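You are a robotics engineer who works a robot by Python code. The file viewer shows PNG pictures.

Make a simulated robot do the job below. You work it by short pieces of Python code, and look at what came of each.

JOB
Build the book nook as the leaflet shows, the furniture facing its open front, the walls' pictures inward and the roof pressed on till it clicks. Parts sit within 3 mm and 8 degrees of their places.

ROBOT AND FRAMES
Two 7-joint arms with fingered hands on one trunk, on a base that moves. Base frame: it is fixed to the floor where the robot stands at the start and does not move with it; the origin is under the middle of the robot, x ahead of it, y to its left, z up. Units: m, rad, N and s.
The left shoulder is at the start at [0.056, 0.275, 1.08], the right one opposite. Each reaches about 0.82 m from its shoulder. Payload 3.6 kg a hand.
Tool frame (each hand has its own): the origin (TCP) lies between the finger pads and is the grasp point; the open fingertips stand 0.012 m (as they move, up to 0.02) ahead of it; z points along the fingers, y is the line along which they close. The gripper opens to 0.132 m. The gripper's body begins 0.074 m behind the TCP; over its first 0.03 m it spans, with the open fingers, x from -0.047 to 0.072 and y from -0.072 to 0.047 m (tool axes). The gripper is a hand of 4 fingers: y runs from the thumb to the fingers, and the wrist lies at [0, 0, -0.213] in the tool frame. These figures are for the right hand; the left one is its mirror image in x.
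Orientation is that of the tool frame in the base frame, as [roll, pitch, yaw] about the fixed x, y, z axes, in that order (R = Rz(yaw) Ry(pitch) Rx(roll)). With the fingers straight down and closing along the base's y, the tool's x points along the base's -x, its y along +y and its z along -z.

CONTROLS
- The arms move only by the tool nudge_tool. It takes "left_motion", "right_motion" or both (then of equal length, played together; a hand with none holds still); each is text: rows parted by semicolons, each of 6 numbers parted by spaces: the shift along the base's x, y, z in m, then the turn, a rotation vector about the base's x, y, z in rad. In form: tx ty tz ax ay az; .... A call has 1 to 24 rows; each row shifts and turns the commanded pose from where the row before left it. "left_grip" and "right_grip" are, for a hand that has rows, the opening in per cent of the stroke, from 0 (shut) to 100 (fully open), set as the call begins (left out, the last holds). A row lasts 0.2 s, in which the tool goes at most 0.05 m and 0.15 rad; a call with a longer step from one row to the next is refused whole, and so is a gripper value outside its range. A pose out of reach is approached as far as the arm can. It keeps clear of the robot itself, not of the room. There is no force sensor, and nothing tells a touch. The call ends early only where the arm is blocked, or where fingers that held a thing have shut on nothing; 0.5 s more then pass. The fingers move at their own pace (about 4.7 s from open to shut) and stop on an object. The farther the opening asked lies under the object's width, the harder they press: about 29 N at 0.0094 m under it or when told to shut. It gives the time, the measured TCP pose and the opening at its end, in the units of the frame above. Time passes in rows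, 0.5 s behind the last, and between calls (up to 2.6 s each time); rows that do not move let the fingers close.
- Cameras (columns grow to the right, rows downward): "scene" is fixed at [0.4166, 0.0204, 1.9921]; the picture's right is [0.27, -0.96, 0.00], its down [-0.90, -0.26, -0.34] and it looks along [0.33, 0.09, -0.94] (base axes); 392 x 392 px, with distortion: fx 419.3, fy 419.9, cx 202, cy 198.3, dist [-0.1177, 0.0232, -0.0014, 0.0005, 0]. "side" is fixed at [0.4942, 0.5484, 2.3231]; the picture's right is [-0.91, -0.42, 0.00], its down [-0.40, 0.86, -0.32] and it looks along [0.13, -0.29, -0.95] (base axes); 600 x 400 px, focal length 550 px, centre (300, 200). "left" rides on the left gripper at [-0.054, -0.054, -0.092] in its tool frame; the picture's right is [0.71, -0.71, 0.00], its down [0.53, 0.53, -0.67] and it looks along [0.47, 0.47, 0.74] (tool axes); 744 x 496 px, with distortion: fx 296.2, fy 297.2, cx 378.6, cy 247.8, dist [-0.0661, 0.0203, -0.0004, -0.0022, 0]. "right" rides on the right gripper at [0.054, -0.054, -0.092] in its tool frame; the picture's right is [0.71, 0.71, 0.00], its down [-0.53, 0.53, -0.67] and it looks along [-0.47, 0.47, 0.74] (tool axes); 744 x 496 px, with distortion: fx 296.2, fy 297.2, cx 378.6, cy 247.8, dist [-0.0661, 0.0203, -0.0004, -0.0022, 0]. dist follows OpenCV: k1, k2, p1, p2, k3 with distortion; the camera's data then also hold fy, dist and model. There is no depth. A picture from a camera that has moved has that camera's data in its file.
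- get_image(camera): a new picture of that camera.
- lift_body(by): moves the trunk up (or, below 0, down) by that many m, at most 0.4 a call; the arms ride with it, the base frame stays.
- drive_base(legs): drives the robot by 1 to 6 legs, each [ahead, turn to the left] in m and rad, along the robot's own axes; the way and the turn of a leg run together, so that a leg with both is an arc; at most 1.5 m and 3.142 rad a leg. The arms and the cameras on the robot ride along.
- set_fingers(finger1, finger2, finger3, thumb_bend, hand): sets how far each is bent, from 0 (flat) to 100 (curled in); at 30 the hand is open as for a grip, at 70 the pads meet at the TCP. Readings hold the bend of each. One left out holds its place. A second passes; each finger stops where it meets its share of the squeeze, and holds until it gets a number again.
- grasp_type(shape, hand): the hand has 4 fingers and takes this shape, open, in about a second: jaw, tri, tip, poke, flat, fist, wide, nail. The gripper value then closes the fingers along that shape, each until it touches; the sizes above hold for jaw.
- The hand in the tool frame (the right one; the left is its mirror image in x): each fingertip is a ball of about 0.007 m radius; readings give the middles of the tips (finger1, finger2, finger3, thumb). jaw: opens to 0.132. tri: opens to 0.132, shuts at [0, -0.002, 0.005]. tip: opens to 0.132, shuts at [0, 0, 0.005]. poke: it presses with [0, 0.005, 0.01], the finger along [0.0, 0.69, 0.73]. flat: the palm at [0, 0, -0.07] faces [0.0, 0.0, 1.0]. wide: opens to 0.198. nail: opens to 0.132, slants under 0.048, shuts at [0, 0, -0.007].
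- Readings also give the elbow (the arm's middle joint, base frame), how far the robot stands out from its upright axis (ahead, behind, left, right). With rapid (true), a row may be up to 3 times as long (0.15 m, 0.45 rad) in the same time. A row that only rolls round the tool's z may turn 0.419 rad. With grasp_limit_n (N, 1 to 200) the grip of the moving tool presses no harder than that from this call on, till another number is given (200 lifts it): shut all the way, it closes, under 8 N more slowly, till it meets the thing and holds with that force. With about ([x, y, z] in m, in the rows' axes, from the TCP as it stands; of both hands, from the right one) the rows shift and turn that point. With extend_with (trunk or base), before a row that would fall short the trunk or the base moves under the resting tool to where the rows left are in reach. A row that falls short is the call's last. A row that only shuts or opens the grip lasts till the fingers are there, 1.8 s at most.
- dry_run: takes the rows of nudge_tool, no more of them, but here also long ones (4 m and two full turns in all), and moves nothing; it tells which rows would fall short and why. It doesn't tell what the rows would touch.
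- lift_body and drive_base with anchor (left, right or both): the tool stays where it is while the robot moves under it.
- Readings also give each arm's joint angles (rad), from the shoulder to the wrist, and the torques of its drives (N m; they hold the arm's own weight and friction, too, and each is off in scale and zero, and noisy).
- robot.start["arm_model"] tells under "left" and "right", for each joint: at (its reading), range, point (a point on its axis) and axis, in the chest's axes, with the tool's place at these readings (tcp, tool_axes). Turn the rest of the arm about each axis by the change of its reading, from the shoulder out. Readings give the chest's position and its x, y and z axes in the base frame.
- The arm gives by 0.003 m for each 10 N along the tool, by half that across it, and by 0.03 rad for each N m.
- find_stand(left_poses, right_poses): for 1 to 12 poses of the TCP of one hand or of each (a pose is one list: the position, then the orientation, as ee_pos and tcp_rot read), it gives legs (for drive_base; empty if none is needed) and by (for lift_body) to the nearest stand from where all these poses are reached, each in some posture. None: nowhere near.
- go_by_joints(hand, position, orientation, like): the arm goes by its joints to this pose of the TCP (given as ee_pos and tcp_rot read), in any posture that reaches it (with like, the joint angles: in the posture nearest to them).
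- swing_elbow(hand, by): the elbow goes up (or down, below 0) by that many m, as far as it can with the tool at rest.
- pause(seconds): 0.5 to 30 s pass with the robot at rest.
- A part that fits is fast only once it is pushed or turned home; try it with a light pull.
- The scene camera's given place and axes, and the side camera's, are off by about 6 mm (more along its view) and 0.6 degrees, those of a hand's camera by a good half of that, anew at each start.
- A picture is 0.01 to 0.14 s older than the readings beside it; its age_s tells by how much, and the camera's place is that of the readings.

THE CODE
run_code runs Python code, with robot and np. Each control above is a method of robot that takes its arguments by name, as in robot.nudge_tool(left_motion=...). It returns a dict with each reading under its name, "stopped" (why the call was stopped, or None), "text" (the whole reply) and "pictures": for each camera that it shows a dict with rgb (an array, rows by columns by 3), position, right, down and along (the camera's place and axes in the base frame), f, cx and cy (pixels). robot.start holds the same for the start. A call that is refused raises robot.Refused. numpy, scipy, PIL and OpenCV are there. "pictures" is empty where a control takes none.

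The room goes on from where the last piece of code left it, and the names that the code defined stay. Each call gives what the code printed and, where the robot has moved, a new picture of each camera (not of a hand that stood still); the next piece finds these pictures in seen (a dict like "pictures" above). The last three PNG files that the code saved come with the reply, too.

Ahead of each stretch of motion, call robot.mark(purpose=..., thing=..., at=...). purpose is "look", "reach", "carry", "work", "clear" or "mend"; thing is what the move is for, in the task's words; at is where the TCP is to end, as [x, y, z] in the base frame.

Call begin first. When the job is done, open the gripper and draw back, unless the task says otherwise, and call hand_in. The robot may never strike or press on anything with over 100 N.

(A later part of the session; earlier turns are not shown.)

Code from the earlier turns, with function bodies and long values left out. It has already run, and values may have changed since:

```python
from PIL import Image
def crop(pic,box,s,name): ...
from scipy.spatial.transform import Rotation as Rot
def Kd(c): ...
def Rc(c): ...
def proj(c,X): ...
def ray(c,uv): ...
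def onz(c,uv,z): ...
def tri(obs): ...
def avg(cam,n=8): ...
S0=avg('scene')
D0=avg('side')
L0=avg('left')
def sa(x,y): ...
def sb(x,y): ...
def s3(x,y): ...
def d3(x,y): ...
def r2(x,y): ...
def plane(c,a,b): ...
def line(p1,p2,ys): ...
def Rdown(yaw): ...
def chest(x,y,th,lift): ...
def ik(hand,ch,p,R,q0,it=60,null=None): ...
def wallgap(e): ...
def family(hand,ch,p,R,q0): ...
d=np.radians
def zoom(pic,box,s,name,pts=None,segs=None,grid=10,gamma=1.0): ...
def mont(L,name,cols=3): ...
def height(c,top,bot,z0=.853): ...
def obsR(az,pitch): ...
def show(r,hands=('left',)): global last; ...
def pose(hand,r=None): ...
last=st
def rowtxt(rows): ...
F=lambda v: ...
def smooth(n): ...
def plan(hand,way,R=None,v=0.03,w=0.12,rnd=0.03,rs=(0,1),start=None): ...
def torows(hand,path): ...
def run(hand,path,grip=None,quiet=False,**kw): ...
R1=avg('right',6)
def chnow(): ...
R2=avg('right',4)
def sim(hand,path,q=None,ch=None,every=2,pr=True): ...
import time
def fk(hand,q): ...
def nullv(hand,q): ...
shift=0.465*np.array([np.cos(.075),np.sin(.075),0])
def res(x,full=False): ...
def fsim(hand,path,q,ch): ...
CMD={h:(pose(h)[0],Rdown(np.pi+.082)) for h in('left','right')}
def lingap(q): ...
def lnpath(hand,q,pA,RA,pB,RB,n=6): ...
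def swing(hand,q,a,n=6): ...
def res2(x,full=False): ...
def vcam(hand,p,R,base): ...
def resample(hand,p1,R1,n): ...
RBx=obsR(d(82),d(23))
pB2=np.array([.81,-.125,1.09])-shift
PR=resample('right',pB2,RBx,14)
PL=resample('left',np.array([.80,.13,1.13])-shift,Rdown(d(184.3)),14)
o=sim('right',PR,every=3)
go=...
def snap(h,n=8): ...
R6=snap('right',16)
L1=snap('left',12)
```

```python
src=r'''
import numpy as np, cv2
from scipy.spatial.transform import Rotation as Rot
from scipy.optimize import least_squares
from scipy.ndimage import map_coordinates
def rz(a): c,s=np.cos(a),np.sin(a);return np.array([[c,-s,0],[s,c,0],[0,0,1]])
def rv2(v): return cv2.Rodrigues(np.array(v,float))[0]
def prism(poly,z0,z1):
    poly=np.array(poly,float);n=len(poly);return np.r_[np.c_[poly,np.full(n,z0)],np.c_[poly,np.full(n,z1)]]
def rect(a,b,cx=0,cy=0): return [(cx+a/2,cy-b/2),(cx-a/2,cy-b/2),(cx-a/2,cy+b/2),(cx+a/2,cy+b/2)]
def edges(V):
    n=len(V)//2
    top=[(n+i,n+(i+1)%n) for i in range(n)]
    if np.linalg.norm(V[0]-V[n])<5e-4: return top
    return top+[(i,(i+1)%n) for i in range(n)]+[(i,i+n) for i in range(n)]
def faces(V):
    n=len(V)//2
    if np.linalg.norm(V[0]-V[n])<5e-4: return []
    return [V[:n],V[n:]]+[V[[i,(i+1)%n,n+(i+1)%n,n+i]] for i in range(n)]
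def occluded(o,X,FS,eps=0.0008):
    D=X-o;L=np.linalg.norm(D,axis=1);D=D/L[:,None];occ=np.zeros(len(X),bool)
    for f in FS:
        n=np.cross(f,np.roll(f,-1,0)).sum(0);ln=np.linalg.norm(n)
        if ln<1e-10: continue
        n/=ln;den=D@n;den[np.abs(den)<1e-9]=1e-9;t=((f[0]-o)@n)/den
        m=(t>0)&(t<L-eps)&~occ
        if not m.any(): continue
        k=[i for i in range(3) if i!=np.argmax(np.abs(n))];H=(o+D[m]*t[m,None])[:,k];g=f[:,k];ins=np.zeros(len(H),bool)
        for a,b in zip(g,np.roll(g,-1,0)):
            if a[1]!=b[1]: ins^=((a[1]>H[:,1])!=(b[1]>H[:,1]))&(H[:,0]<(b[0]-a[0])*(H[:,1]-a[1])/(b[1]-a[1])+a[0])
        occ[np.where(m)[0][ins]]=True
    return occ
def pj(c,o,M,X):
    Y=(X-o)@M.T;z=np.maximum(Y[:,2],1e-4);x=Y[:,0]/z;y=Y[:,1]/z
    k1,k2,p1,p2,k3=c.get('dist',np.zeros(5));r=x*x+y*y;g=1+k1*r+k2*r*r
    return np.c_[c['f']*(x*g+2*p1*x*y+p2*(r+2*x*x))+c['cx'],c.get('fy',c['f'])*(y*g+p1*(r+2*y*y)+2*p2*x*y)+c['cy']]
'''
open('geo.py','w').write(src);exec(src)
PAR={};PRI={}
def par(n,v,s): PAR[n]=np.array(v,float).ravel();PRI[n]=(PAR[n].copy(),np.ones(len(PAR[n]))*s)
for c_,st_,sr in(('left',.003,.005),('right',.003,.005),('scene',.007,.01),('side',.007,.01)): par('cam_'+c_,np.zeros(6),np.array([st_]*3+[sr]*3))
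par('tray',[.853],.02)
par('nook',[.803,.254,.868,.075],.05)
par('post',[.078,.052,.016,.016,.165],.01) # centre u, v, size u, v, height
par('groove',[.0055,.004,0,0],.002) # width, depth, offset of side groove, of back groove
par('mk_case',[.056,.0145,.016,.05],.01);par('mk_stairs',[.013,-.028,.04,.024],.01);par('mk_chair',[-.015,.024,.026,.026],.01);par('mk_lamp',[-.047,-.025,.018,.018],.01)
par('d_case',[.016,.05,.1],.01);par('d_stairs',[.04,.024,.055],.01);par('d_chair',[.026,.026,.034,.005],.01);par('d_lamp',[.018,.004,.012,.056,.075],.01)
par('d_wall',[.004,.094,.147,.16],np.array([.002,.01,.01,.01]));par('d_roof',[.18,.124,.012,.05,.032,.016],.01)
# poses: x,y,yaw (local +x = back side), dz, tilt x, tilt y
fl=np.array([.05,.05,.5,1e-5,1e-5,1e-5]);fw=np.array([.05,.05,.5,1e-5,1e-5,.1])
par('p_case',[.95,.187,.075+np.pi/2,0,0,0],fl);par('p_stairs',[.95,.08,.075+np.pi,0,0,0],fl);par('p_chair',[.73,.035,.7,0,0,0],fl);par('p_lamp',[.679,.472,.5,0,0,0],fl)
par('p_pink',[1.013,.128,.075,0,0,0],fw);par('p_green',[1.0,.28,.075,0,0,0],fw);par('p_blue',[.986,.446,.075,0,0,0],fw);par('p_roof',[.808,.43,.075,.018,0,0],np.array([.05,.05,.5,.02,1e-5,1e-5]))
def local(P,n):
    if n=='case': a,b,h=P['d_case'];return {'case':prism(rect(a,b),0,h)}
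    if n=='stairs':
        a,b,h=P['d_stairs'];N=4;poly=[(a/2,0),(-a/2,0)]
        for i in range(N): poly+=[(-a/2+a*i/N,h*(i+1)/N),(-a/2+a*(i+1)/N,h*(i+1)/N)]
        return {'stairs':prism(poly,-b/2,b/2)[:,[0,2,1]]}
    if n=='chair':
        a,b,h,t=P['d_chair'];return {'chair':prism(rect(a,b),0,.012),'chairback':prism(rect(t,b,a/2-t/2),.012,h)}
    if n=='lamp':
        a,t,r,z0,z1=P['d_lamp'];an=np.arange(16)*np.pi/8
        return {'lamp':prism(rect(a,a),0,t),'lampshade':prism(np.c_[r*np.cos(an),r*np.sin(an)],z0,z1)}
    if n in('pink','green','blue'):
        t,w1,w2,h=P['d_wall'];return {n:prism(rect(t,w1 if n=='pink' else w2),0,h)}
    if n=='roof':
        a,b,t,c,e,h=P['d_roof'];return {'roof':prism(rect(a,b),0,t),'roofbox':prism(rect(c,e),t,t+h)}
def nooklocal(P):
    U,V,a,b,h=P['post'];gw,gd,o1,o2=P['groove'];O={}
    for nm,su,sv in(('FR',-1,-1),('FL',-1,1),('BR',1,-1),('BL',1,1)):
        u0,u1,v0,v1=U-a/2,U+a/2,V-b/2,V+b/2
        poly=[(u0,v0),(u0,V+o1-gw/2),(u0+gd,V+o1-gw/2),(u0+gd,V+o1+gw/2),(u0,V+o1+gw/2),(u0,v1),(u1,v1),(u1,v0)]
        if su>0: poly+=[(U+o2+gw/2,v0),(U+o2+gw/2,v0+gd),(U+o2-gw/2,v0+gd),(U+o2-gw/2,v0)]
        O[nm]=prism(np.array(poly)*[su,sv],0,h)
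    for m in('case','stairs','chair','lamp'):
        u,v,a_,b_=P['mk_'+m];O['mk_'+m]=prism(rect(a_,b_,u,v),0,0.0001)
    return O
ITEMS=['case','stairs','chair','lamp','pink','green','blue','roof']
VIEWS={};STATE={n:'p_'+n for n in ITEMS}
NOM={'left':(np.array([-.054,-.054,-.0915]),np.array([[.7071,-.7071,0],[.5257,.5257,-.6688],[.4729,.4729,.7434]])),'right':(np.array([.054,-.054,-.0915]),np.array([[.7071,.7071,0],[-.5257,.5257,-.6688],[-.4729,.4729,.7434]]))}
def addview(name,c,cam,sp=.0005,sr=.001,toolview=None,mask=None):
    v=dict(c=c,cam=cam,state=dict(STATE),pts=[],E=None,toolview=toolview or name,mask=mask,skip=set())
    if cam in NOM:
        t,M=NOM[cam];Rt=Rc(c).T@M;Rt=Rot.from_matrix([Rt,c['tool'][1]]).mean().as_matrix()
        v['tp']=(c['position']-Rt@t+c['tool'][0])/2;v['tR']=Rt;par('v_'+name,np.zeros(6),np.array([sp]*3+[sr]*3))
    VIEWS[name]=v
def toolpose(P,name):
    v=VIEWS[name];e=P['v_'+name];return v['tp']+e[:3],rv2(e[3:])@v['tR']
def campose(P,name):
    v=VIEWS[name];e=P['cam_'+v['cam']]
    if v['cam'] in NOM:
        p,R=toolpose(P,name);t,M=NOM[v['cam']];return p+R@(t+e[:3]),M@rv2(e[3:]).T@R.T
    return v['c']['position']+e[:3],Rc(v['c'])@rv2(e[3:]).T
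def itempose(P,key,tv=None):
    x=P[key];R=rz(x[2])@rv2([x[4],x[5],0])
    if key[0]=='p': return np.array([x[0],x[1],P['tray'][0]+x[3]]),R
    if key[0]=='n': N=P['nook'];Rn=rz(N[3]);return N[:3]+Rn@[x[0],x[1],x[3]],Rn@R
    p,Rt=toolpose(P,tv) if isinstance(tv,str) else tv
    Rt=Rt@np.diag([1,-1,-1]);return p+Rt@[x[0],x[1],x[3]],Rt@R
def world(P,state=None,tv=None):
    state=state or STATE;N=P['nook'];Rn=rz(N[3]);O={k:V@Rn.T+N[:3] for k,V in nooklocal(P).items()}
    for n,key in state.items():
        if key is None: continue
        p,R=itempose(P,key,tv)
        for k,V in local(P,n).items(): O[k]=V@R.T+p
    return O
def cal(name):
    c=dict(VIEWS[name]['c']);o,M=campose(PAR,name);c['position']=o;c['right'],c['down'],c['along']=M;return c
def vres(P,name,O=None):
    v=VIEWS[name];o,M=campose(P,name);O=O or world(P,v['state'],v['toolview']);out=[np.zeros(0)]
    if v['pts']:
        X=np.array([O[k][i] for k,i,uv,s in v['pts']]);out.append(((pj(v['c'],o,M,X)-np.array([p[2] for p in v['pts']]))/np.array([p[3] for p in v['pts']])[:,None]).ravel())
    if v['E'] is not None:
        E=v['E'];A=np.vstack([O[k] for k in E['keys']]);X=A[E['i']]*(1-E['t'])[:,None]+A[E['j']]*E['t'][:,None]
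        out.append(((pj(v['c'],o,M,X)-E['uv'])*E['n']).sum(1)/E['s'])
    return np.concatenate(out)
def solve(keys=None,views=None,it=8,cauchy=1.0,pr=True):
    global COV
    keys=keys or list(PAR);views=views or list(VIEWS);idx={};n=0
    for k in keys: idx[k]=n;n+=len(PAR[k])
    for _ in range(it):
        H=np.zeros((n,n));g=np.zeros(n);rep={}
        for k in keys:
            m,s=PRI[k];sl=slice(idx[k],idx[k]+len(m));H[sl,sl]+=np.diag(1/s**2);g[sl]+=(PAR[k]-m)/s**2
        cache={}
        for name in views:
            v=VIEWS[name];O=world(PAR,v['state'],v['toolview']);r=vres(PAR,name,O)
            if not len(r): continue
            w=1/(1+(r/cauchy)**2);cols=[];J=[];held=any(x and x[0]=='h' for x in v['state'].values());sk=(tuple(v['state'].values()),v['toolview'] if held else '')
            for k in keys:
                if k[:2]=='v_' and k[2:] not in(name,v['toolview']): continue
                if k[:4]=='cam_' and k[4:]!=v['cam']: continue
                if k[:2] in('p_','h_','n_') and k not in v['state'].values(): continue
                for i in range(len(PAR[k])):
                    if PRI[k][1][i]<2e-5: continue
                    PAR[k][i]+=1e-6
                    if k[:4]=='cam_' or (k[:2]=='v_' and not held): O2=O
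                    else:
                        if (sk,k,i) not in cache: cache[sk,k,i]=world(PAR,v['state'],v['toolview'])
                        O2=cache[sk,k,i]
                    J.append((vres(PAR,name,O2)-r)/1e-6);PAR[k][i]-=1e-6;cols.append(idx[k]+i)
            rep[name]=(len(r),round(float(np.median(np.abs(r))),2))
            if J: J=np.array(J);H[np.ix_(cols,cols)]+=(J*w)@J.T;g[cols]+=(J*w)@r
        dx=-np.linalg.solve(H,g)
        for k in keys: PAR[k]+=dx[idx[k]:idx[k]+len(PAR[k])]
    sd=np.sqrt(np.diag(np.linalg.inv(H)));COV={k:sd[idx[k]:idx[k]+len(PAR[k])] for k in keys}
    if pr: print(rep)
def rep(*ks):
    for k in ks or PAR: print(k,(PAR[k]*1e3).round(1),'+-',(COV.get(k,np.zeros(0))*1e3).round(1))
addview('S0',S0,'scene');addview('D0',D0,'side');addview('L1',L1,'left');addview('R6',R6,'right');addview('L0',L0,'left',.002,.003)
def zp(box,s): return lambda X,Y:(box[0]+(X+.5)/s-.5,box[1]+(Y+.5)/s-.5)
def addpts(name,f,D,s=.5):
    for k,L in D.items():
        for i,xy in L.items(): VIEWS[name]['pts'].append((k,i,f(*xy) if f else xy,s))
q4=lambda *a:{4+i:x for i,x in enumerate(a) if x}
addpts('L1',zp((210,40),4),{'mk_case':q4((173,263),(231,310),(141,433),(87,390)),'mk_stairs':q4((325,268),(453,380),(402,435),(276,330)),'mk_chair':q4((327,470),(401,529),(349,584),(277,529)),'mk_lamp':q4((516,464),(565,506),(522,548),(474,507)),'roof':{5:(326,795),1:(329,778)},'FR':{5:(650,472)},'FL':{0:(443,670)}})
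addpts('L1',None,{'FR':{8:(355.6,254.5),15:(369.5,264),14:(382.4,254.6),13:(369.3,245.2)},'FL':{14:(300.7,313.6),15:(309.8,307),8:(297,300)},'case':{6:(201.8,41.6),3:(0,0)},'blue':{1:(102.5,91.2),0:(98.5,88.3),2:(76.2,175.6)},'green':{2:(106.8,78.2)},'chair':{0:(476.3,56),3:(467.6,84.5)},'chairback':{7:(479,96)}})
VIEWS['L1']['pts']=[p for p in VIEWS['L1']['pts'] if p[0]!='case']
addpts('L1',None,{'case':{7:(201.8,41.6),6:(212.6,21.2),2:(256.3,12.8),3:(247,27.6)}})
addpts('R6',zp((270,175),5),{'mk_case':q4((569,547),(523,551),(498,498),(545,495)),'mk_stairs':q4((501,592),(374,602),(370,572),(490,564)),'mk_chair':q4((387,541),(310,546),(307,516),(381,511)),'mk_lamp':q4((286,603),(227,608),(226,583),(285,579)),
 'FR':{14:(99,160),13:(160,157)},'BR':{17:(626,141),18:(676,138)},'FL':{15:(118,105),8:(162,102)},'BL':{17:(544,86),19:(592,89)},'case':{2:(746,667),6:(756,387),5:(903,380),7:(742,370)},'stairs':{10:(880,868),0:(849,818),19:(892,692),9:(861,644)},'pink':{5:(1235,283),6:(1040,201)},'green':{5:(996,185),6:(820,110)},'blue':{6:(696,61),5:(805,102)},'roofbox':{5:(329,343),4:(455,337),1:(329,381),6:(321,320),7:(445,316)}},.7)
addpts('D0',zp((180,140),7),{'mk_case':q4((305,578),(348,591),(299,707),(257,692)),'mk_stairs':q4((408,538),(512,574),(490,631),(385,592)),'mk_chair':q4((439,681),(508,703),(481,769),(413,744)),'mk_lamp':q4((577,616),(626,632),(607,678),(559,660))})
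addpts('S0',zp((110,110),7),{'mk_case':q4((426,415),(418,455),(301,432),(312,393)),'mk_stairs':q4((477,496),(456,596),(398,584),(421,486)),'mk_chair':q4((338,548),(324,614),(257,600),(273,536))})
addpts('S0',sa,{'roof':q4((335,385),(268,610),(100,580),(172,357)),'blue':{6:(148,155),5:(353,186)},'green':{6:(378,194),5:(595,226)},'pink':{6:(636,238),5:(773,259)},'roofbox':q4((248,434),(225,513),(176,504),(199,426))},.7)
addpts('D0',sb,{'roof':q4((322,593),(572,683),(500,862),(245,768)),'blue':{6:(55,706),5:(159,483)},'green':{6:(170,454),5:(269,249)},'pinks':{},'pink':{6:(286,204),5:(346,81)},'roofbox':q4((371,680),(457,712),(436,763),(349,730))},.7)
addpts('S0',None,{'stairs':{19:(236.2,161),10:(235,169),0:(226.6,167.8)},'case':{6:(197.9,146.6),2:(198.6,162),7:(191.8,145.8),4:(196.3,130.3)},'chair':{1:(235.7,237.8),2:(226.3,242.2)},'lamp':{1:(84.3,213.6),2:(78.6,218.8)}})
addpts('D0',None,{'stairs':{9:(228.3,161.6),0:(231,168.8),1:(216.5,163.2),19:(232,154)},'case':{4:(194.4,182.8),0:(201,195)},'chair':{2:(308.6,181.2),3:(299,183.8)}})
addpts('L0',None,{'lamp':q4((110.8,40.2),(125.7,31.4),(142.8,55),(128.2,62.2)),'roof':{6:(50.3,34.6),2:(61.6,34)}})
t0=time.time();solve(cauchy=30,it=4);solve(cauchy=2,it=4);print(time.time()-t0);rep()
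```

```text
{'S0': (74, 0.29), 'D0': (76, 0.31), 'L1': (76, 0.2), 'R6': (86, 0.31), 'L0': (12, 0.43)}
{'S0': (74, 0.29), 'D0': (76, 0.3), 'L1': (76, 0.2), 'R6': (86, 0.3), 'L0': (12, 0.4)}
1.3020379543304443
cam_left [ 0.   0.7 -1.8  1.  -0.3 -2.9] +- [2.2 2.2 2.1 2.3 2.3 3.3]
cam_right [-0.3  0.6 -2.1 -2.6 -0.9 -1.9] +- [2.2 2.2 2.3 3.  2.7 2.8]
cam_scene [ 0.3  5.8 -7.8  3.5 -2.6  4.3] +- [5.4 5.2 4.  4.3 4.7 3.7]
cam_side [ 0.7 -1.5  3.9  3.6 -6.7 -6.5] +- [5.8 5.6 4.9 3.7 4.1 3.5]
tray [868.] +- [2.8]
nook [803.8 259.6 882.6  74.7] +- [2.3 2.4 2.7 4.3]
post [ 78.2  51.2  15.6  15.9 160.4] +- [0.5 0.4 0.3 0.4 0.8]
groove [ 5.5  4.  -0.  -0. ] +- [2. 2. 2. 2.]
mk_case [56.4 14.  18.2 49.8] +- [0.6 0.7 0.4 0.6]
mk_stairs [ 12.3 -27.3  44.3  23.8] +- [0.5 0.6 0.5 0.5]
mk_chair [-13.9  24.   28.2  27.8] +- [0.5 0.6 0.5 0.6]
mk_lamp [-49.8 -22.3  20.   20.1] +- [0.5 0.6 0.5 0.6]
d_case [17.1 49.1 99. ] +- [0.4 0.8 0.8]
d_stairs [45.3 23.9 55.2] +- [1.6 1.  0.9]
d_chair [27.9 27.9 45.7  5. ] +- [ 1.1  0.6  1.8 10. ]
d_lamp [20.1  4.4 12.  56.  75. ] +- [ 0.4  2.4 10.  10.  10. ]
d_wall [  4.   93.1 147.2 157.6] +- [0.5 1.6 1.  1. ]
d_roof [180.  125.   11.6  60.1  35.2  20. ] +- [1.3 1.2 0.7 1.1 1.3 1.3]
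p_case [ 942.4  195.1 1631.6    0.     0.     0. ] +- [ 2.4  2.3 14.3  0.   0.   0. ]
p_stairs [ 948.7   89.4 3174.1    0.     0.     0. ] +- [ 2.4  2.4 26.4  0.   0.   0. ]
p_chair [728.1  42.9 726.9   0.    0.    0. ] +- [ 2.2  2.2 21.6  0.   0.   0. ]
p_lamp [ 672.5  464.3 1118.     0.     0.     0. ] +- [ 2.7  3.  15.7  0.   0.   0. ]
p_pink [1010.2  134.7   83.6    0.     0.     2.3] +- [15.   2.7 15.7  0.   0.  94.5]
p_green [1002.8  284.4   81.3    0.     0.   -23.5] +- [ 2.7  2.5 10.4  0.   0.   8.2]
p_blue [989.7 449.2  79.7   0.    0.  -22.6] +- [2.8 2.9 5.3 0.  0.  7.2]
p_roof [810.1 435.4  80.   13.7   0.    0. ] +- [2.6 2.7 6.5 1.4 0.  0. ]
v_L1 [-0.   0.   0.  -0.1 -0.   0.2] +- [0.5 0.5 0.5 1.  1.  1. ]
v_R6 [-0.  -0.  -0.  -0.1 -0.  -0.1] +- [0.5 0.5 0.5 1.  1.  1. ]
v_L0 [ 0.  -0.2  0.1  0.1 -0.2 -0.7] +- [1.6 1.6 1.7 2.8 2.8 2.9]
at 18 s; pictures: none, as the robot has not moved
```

```python
par('disc',[.0715,.0075,-.0105,.062,.008,-.039],.005)
_world=world
def world(P,state=None,tv=None):
    O=_world(P,state,tv)
    if isinstance(tv,str) and tv in VIEWS and VIEWS[tv]['cam']=='left':
        p,R=toolpose(P,tv);r,w,z,r2_,w2,z2=P['disc']
        O['_hand']=np.array([[-r,-w,z],[r,-w,z],[-w,-r,z],[-r2_,-w2,z2],[r2_,-w2,z2],[-.073,0,.005],[0,.073,.005],[.073,0,.005],[0,-.073,.005]])@R.T+p
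    return O
def handmask(c,cam):
    m=np.zeros(c['rgb'].shape[:2],np.uint8)
    if cam not in NOM: return m
    t,M=NOM[cam]
    cv2.fillPoly(m,[np.array([(110,496),(150,420),(155,375),(260,340),(290,360),(460,365),(490,345),(600,380),(600,430),(660,496)],np.int32)],1)
    dirs=[[1 if cam=='right' else -1,0],[0,1],[-1 if cam=='right' else 1,0],[0,-1]]
    for tip,dv in zip(c['tips'],dirs):
        r=tip[:2]@dv;k=(r-.007)/.066
        rz_=np.array([[.036,-.078],[.026+k*.036,-.038],[r+.002*(1-k)-.0015*k,tip[2]-.016],[r,tip[2]]])
        for a,b in zip(rz_[:-1],rz_[1:]):
            sph=np.random.default_rng(1).normal(size=(150,3));sph*=.0102/np.linalg.norm(sph,axis=1)[:,None]
            X=np.vstack([np.r_[np.array(dv)*e[0],e[1]]+sph for e in(a,b)])
            cv2.fillConvexPoly(m,cv2.convexHull(np.clip(pj(c,t,M,X),-3000,3000).astype(np.int32)),1)
    return m
NOEDGE={'chairback','lampshade'}
def measure(name,rad=2.5,step=2.5,thr=7,sig=.35,only=None):
    v=VIEWS[name];c=v['c'];o,M=campose(PAR,name);O={k:V for k,V in world(PAR,v['state'],v['toolview']).items() if k[0]!='_'}
    keys=list(O);off=np.cumsum([0]+[len(O[k]) for k in keys]);A=np.vstack([O[k] for k in keys]);FS=[f for k in keys for f in faces(O[k])]
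    I,J,T,K,EID=[],[],[],[],[];eid=0
    for k,of in zip(keys,off):
        for i,j in edges(O[k]):
            if k=='lampshade' and j==i+16: continue
            dist=max(.05,min(np.linalg.norm(O[k][[i,j]]-o,axis=1)));n=int(np.linalg.norm(O[k][i]-O[k][j])/dist*c['f']/step);eid+=1
            for t in (np.arange(n)+.5)/max(n,1): I.append(i+of);J.append(j+of);T.append(t);K.append(k);EID.append(eid)
    I,J,T,K,EID=map(np.array,(I,J,T,K,EID));X=A[I]*(1-T)[:,None]+A[J]*T[:,None]
    Y=(X-o)@M.T;uv=pj(c,o,M,X);h,w=c['rgb'].shape[:2]
    ok=(Y[:,2]>.02)&(np.hypot(Y[:,0],Y[:,1])<1.8*Y[:,2])&(uv[:,0]>5)&(uv[:,0]<w-6)&(uv[:,1]>5)&(uv[:,1]<h-6)
    hm=handmask(c,v['cam'])
    for poly in v['mask'] or []: cv2.fillPoly(hm,[np.array(poly,np.int32)],1)
    ok[ok]&=hm[uv[ok,1].round().astype(int),uv[ok,0].round().astype(int)]==0
    ok[ok]&=~occluded(o,X[ok],FS)
    I,J,T,K,EID,X,uv=[a[ok] for a in(I,J,T,K,EID,X,uv)];v['vis']=uv
    dv=pj(c,o,M,X+(A[J]-A[I])*1e-4)-uv;ln=np.linalg.norm(dv,axis=1);dv/=ln[:,None];nr=np.c_[-dv[:,1],dv[:,0]]
    from scipy.spatial import cKDTree
    good=np.array([k not in NOEDGE and k not in v['skip'] and (only is None or k in only) for k in K])&(np.minimum(T,1-T)*ln*1e4>1.5)
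    for a,b in cKDTree(uv).query_pairs(2.3):
        if EID[a]!=EID[b]: good[a]=good[b]=False
    s=np.arange(-rad-.5,rad+.51,.25);Pp=uv[:,None]+nr[:,None]*s[None,:,None];im=c['f32'] if 'f32' in c else c['rgb'].astype(np.float32)
    prof=sum(np.stack([map_coordinates(im[...,k],[Pp[...,1]+a*dv[:,1:2],Pp[...,0]+a*dv[:,:1]],order=3,mode='nearest') for k in range(3)],-1) for a in(-1,0,1))/3
    g=np.linalg.norm(prof[:,2:]-prof[:,:-2],axis=2)*2;ss=s[1:-1];am=g.argmax(1);ar=np.arange(len(am));good&=(am>0)&(am<len(ss)-1)&(g[ar,am]>thr);am=np.clip(am,1,len(ss)-2)
    a,b,e=g[ar,am-1],g[ar,am],g[ar,am+1];sh=ss[am]+.25*.5*(a-e)/np.minimum(a-2*b+e,-1e-6)
    cnt=np.bincount(EID[good],minlength=eid+1)[EID];sg=sig*np.sqrt(1+(15/np.maximum(b,1))**2)*np.sqrt(np.maximum(1,cnt/8))
    v['E']=dict(keys=keys,i=I[good],j=J[good],t=T[good],uv=(uv+nr*sh[:,None])[good],n=nr[good],s=sg[good],k=K[good])
def over(name,box,s,fn=None,gamma=.8,grid=0,meas=True):
    v=VIEWS[name];E=v['E'];measure(name);v['E']=E
    box=[int(max(0,b)) for b in box];c=zoom(v['c'],box,s,None,gamma=gamma,grid=grid);f=lambda q:(int(round((q[0]-box[0]+.5)*s-.5)),int(round((q[1]-box[1]+.5)*s-.5)))
    for q in v['vis']: cv2.circle(c,f(q),1,(0,255,0),-1)
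    if E is not None and meas:
        for q in E['uv']: cv2.circle(c,f(q),1,(255,0,0),-1)
    if fn: Image.fromarray(c).save(fn)
    return c
VIEWS['R6']['toolview']='L1'
addpts('R6',None,{'_hand':{0:(399.4,130.6),1:(278.6,129.4),3:(391.7,105.7),4:(286,103.2)}},.4)
addpts('R6',None,{'_hand':{5:(401,145.3),7:(276.8,145.8),8:(348.4,145.2),6:(336.3,145.2)}},.7)
for it in range(2):
    for n in VIEWS: measure(n,rad=2 if it==0 else 1.5)
    solve(it=3)
rep()
over('L1',(0,0,530,330),3,'a.png');over('R6',(270,175,530,385),5,'b.png')
mont([zoom(L1,b,5,None) for b in[(150,45,250,195),(505,45,605,195)]]+[zoom(L1,b,6,None) for b in[(240,275,320,375),(430,275,510,375)]],'c.png',2)
```

```text
Traceback (most recent call last):
  File "code30", line 65, in <module>
    for n in VIEWS: measure(n,rad=2 if it==0 else 1.5)
                    ~~~~~~~^^^^^^^^^^^^^^^^^^^^^^^^^^^
  File "code30", line 37, in measure
    hm=handmask(c,v['cam'])
  File "code30", line 16, in handmask
    for tip,dv in zip(c['tips'],dirs):
                      ~^^^^^^^^
KeyError: 'tips'
at 18 s; pictures: none, as the robot has not moved
```

```python
L0['tips']=L1['tips']
for it in range(2):
    for n in VIEWS: measure(n,rad=2 if it==0 else 1.5)
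    solve(it=3)
rep()
over('L1',(0,0,530,330),3,'a.png');over('R6',(270,175,530,385),5,'b.png')
H=world(PAR,None,'L1')['_hand'];cl=cal('L1')
mont([zoom(cl,b,4,None,pts=H) for b in[(150,45,250,195),(505,45,605,195)]]+[zoom(cl,b,6,None,pts=H) for b in[(240,275,320,375),(430,275,510,375)]],'c.png',2)
```

```text
Traceback (most recent call last):
  File "code31", line 5, in <module>
    solve(it=3)
    ~~~~~^^^^^^
  File "code29", line 142, in solve
    J.append((vres(PAR,name,O2)-r)/1e-6);PAR[k][i]-=1e-6;cols.append(idx[k]+i)
              ~~~~^^^^^^^^^^^^^
  File "code29", line 113, in vres
    X=np.array([O[k][i] for k,i,uv,s in v['pts']]);out.append(((pj(v['c'],o,M,X)-np.array([p[2] for p in v['pts']]))/np.array([p[3] for p in v['pts']])[:,None]).ravel())
                ~^^^
KeyError: '_hand'
at 18 s; pictures: none, as the robot has not moved
```

```python
def solve(keys=None,views=None,it=8,cauchy=1.0,pr=True):
    global COV
    keys=keys or list(PAR);views=views or list(VIEWS);idx={};n=0
    for k in keys: idx[k]=n;n+=len(PAR[k])
    for _ in range(it):
        H=np.zeros((n,n));g=np.zeros(n);rp={}
        for k in keys:
            m,s=PRI[k];sl=slice(idx[k],idx[k]+len(m));H[sl,sl]+=np.diag(1/s**2);g[sl]+=(PAR[k]-m)/s**2
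        cache={}
        for name in views:
            v=VIEWS[name];O=world(PAR,v['state'],v['toolview']);r=vres(PAR,name,O)
            if not len(r): continue
            w=1/(1+(r/cauchy)**2);cols=[];J=[];held=any(x and x[0]=='h' for x in v['state'].values()) or any(p[0]=='_hand' for p in v['pts']);sk=(tuple(v['state'].values()),v['toolview'] if held else '')
            for k in keys:
                if k[:2]=='v_' and k[2:] not in(name,v['toolview']): continue
                if k[:4]=='cam_' and k[4:]!=v['cam']: continue
                if k[:2] in('p_','h_','n_') and k not in v['state'].values(): continue
                for i in range(len(PAR[k])):
                    if PRI[k][1][i]<2e-5: continue
                    PAR[k][i]+=1e-6
                    if k[:4]=='cam_' or (k[:2]=='v_' and not held): O2=O
                    else:
                        if (sk,k,i) not in cache: cache[sk,k,i]=world(PAR,v['state'],v['toolview'])
                        O2=cache[sk,k,i]
                    J.append((vres(PAR,name,O2)-r)/1e-6);PAR[k][i]-=1e-6;cols.append(idx[k]+i)
            rp[name]=(len(r),round(float(np.median(np.abs(r))),2))
            if J: J=np.array(J);H[np.ix_(cols,cols)]+=(J*w)@J.T;g[cols]+=(J*w)@r
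        dx=-np.linalg.solve(H,g)
        for k in keys: PAR[k]+=dx[idx[k]:idx[k]+len(PAR[k])]
    sd=np.sqrt(np.diag(np.linalg.inv(H)));COV.update({k:sd[idx[k]:idx[k]+len(PAR[k])] for k in keys})
    if pr: print(rp)
for it in range(2):
    for n in VIEWS: measure(n,rad=2 if it==0 else 1.5)
    solve(it=3)
rep()
over('L1',(0,0,530,330),3,'a.png');over('R6',(270,175,530,385),5,'b.png')
H=world(PAR,None,'L1')['_hand'];cl=cal('L1')
mont([zoom(cl,b,4,None,pts=H) for b in[(150,45,250,195),(505,45,605,195)]]+[zoom(cl,b,6,None,pts=H) for b in[(240,275,320,375),(430,275,510,375)]],'c.png',2)
```

```text
{'S0': (364, 0.24), 'D0': (421, 0.23), 'L1': (941, 0.16), 'R6': (552, 0.24), 'L0': (55, 0.24)}
{'S0': (374, 0.24), 'D0': (415, 0.22), 'L1': (971, 0.15), 'R6': (581, 0.24), 'L0': (58, 0.27)}
cam_left [ 1.9  0.8 -1.4  0.   0.9 -5.3] +- [0.6 1.8 0.6 1.3 1.2 2.6]
cam_right [-2.5 -0.5 -0.8 -3.5 -0.6 -0.2] +- [1.2 1.1 1.7 2.1 2.1 1.6]
cam_scene [ 6.6  1.8 -6.8  6.1  4.2  8. ] +- [2.9 2.9 3.4 2.1 2.5 2.7]
cam_side [-3.7  1.7  3.4  0.8 -7.3 -3.8] +- [3.4 3.7 4.3 2.  2.2 2.7]
tray [867.5] +- [1.2]
nook [801.3 259.5 882.9  79.8] +- [0.7 2.  1.1 2.8]
post [ 78.   51.2  15.9  15.9 160.3] +- [0.3 0.2 0.1 0.2 0.6]
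groove [ 5.5  5.3 -0.2  0.3] +- [0.6 0.7 0.3 0.4]
mk_case [56.1 13.9 18.7 50.5] +- [0.2 0.3 0.2 0.4]
mk_stairs [ 12.  -27.1  44.7  24.7] +- [0.1 0.2 0.3 0.2]
mk_chair [-13.9  24.1  28.6  28.6] +- [0.1 0.2 0.2 0.3]
mk_lamp [-49.9 -22.   20.4  20.5] +- [0.2 0.2 0.3 0.3]
d_case [17.7 49.  99.1] +- [0.2 0.3 0.4]
d_stairs [44.6 23.6 55.7] +- [0.9 0.5 0.4]
d_chair [29.6 27.8 46.9  5. ] +- [ 0.3  0.6  1.6 10. ]
d_lamp [20.1  6.9 12.  56.  75. ] +- [ 0.2  0.3 10.  10.  10. ]
d_wall [  4.7  93.6 146.8 157.7] +- [0.1 0.7 0.6 0.7]
d_roof [181.1 126.7  11.8  59.8  36.1  19. ] +- [0.7 0.6 0.2 0.6 0.6 0.3]
p_case [ 939.9  195.8 1642.6    0.     0.     0. ] +- [0.9 2.  5.9 0.  0.  0. ]
p_stairs [ 945.6   90.4 3173.2    0.     0.     0. ] +- [ 1.   1.9 12.4  0.   0.   0. ]
p_chair [725.7  42.  735.9   0.    0.    0. ] +- [ 0.8  1.8 15.1  0.   0.   0. ]
p_lamp [ 669.1  464.6 1125.5    0.     0.     0. ] +- [ 1.1  2.5 11.7  0.   0.   0. ]
p_pink [1010.5  136.2   76.8    0.     0.   -12.1] +- [1.1 2.  6.2 0.  0.  4.2]
p_green [1000.   285.6   78.8    0.     0.   -24.9] +- [1.1 2.2 3.3 0.  0.  2.3]
p_blue [987.  450.   79.6   0.    0.  -25.1] +- [1.3 2.5 2.9 0.  0.  1.9]
p_roof [807.6 435.9  78.5  14.5   0.    0. ] +- [1.  2.4 3.6 0.4 0.  0. ]
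v_L1 [ 0.  -0.1  0.1  0.   0.   0.1] +- [0.5 0.5 0.5 1.  0.9 1. ]
v_R6 [-0.1  0.  -0.  -0.1  0.  -0.1] +- [0.5 0.5 0.5 1.  1.  1. ]
v_L0 [ 0.6  0.7 -0.6  0.  -0.8  0.5] +- [1.4 1.4 1.6 2.7 2.7 2.6]
disc [ 69.1   7.3 -12.   58.9   8.5 -38.8] +- [0.8 3.5 0.5 0.7 3.4 0.7]
at 18 s; pictures: a.png, b.png, c.png
```

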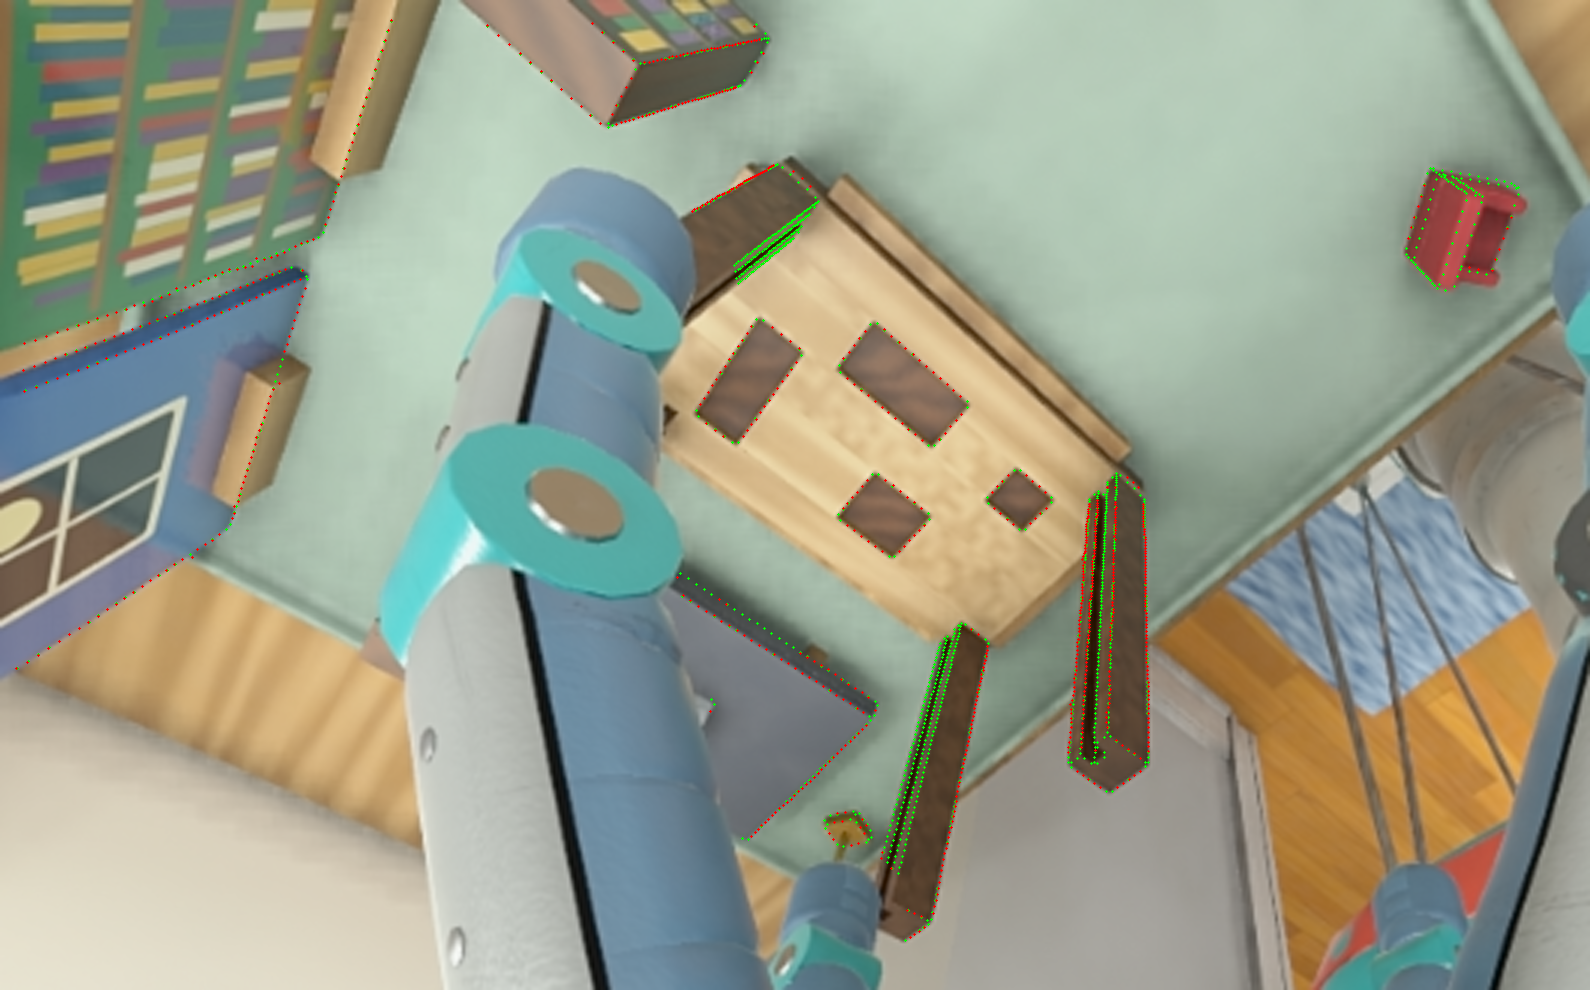

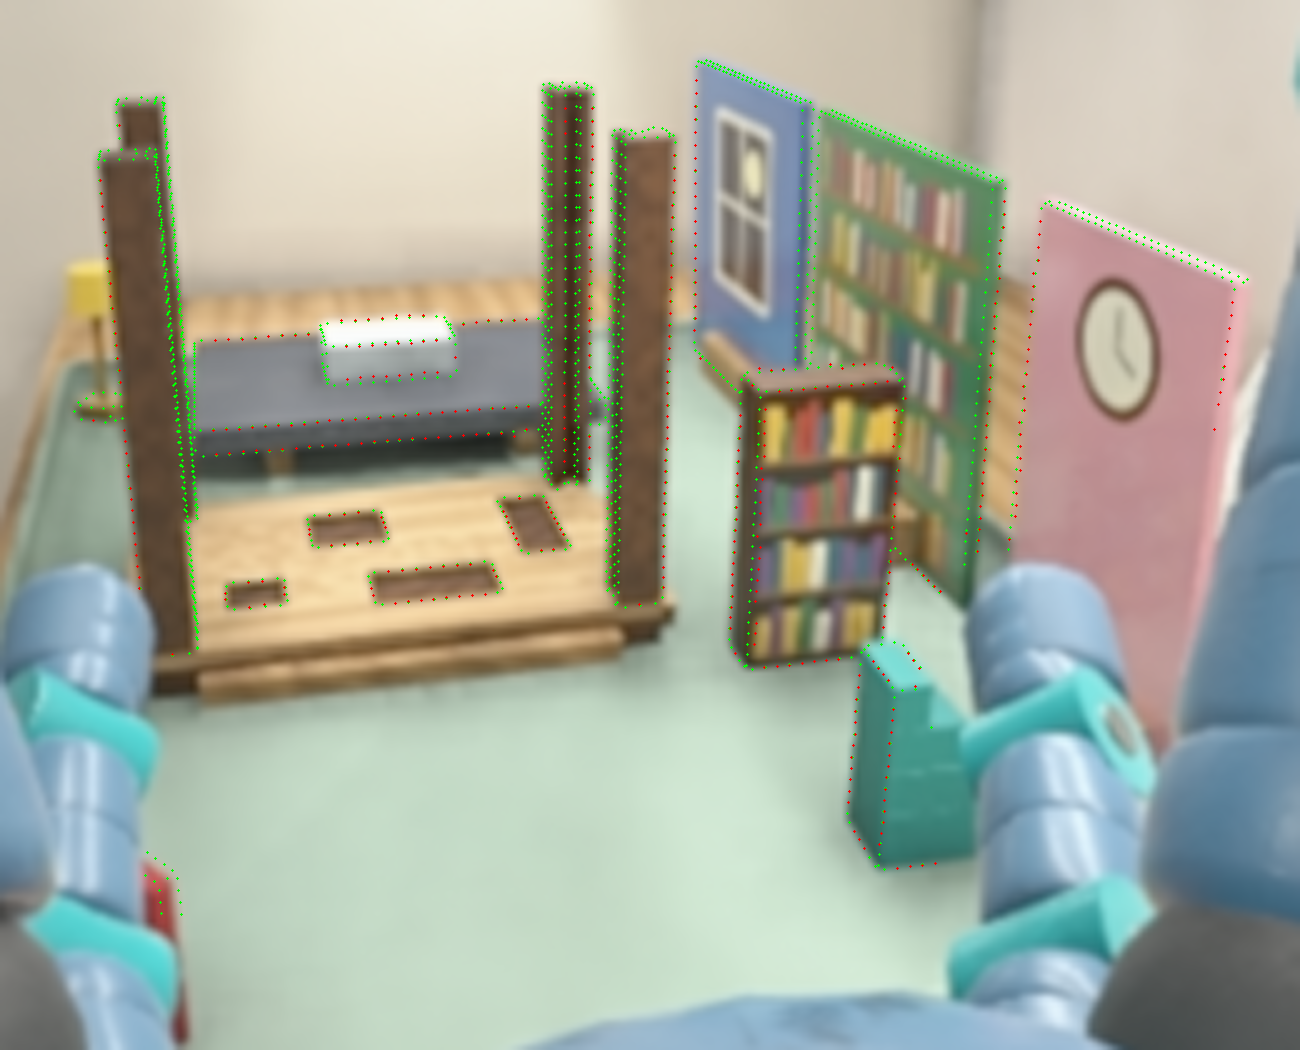

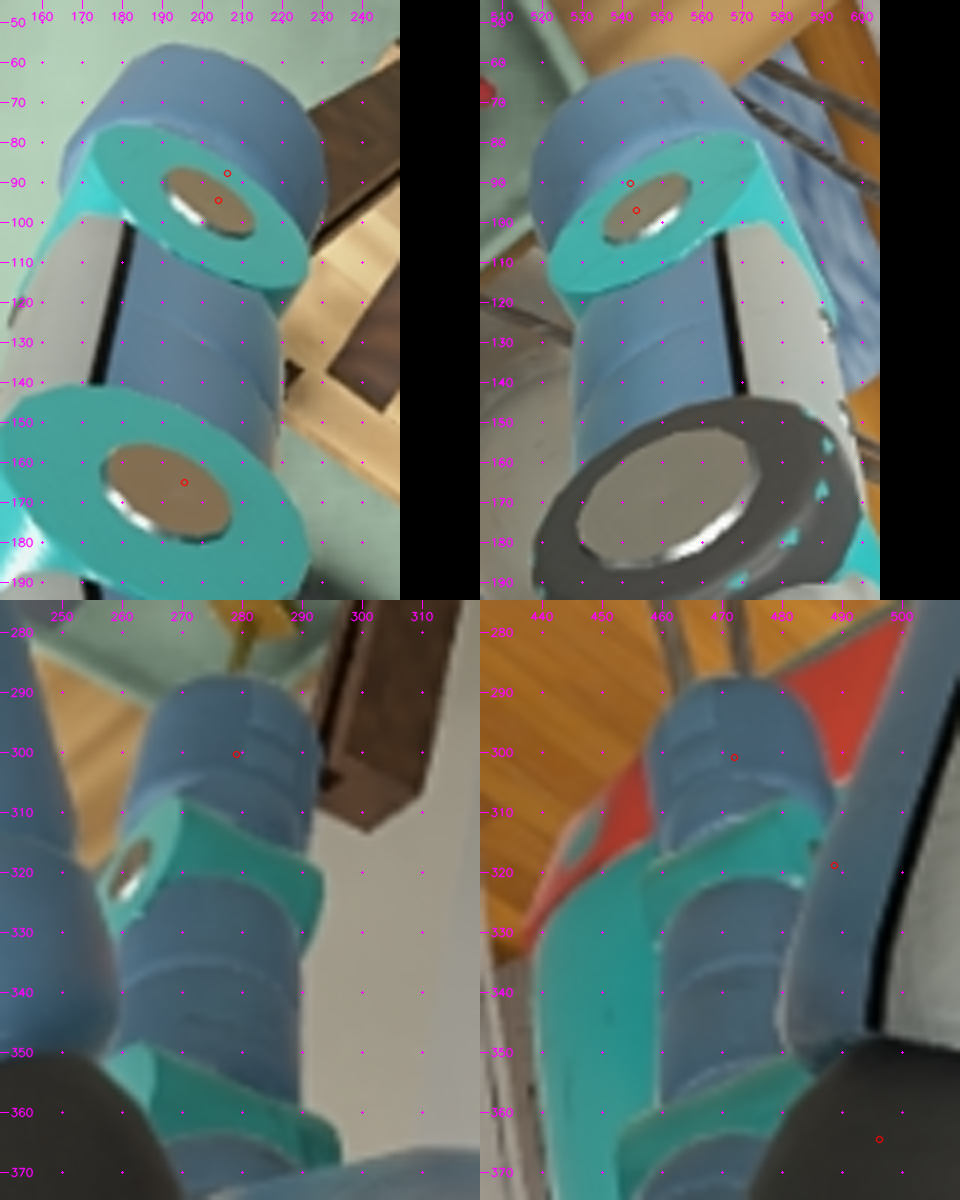

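```python
def world(P,state=None,tv=None):
    O=_world(P,state,tv)
    if isinstance(tv,str) and tv in VIEWS and VIEWS[tv]['cam']=='left':
        p,R=toolpose(P,tv);r,w,z,r2_,w2,z2=P['disc']
        O['_hand']=np.array([[-r,-w,z],[r,-w,z],[-w,-r,z],[-r2_,-w2,z2],[r2_,-w2,z2],[-.073,0,.005],[0,.073,.005],[.073,0,.005],[0,-.073,.005],[-w,r,z]])@R.T+p
    return O
addpts('L1',None,{'_hand':{0:(202.2,94.5),2:(546.3,96.2),3:(191.7,167.3),9:(261.2,319.5)}},.6)
VIEWS['L1']['mask']=[[(100,55),(118,0),(148,0),(128,60),(112,63)],[(80,120),(96,115),(106,122),(92,163),(78,172),(68,163)]]
NOEDGE|={'chair'}
measure('L1',1.5);solve(it=4);rep('cam_left','cam_right','tray','nook','p_stairs','p_case','disc')
cS,cD,cR=cal('S0'),cal('D0'),cal('R6');zr=zp((255,0),5)
def line3(pl,ys):
    for y in ys:
        A=np.array([p[0][[0,2]] for p in pl]);b=np.array([p[1]-p[0][1]*y for p in pl]);x=np.linalg.lstsq(A,b,rcond=None)[0];print(y,x,(A@x-b).round(4))
print('lower');line3([plane(cS,s3(0,97),s3(1170,287)),plane(cD,d3(142,930),d3(590,0)),plane(cR,zr(652,412),zr(1146,0))],[0,.26,.5])
print('upper');line3([plane(cS,s3(0,78),s3(1170,268)),plane(cD,d3(138,908),d3(578,0)),plane(cR,zr(637,390),zr(1055,0))],[0,.26,.5])
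for z in(1.30,1.31,1.32):print('strip',z,onz(cR,[zr(680,430),zr(1252,0),zr(712,438),zr(1368,0)],z).round(3).tolist())
print('back',onz(cR,[zr(1100,482),zr(1350,407)],1.31))
# hand outline in tool frame, on the plane tool y = const
p,R=toolpose(PAR,'L1')
def ontool(uv,y):
    v=ray(cR,uv)@R;o=R.T@(cR['position']-p);return o+v*((y-o[1])/v[:,1])[:,None]
print(ontool([zr(236,300),zr(607,300),zr(262,150),zr(560,130),zr(275,60),zr(548,65),zr(226,335),zr(296,360),zr(603,350),zr(542,372)],0).round(3))
print(ontool([zr(766,218),zr(843,100),zr(770,25),zr(697,155)],-.06).round(3))
mont([zoom(R1,(0,380,170,496),5,None),zoom(R2,(0,380,170,496),5,None)],'a.png',1)
```

```text
{'S0': (374, 0.23), 'D0': (415, 0.22), 'L1': (991, 0.15), 'R6': (581, 0.24), 'L0': (58, 0.27)}
cam_left [ 2.   1.  -1.3  0.6  1.  -4.7] +- [0.3 0.3 0.6 1.3 1.2 1.7]
cam_right [-2.4 -0.8 -1.  -4.2 -0.6 -0.2] +- [1.  1.  1.3 1.8 1.7 1.5]
tray [867.] +- [1.1]
nook [801.3 259.6 882.6  79. ] +- [0.6 0.7 1.1 2.1]
p_stairs [ 945.6   90.4 3172.9    0.     0.     0. ] +- [ 0.9  0.7 12.3  0.   0.   0. ]
p_case [ 939.9  195.9 1642.4    0.     0.     0. ] +- [0.8 0.6 5.7 0.  0.  0. ]
disc [ 69.4   7.1 -12.2  59.2   7.6 -39. ] +- [0.3 0.2 0.5 0.3 0.4 0.5]
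lower
0 [0.9678 1.2808] [ 0.0006 -0.0006 -0.0002]
0.26 [0.9473 1.2808] [ 0.0005 -0.0005 -0.0001]
0.5 [0.9284 1.2808] [ 0.0004 -0.0004 -0.0001]
upper
0 [0.9697 1.2993] [ 0.0001 -0.0001 -0.    ]
0.26 [0.9494 1.2994] [ 0.0002 -0.0003 -0.0001]
0.5 [0.9306 1.2994] [ 0.0004 -0.0004 -0.0001]
strip 1.3 [[0.963, 0.737, 1.3], [1.004, 0.168, 1.3], [0.987, 0.758, 1.3], [1.032, 0.162, 1.3]]
strip 1.31 [[0.973, 0.792, 1.31], [1.017, 0.191, 1.31], [0.999, 0.815, 1.31], [1.046, 0.185, 1.31]]
strip 1.32 [[0.983, 0.848, 1.32], [1.029, 0.214, 1.32], [1.01, 0.872, 1.32], [1.06, 0.207, 1.32]]
back [[1.3223 0.9266 1.31  ]
 [1.341  0.6367 1.31  ]]
[[ 0.039  0.    -0.084]
 [-0.042  0.    -0.088]
 [ 0.032  0.    -0.113]
 [-0.032  0.    -0.121]
 [ 0.028  0.    -0.129]
 [-0.029  0.    -0.133]
 [ 0.042  0.    -0.077]
 [ 0.027  0.    -0.073]
 [-0.041  0.    -0.078]
 [-0.027  0.    -0.072]]
[[-0.061 -0.06  -0.089]
 [-0.076 -0.06  -0.11 ]
 [-0.061 -0.06  -0.12 ]
 [-0.047 -0.06  -0.098]]
at 18 s; pictures: a.png
```

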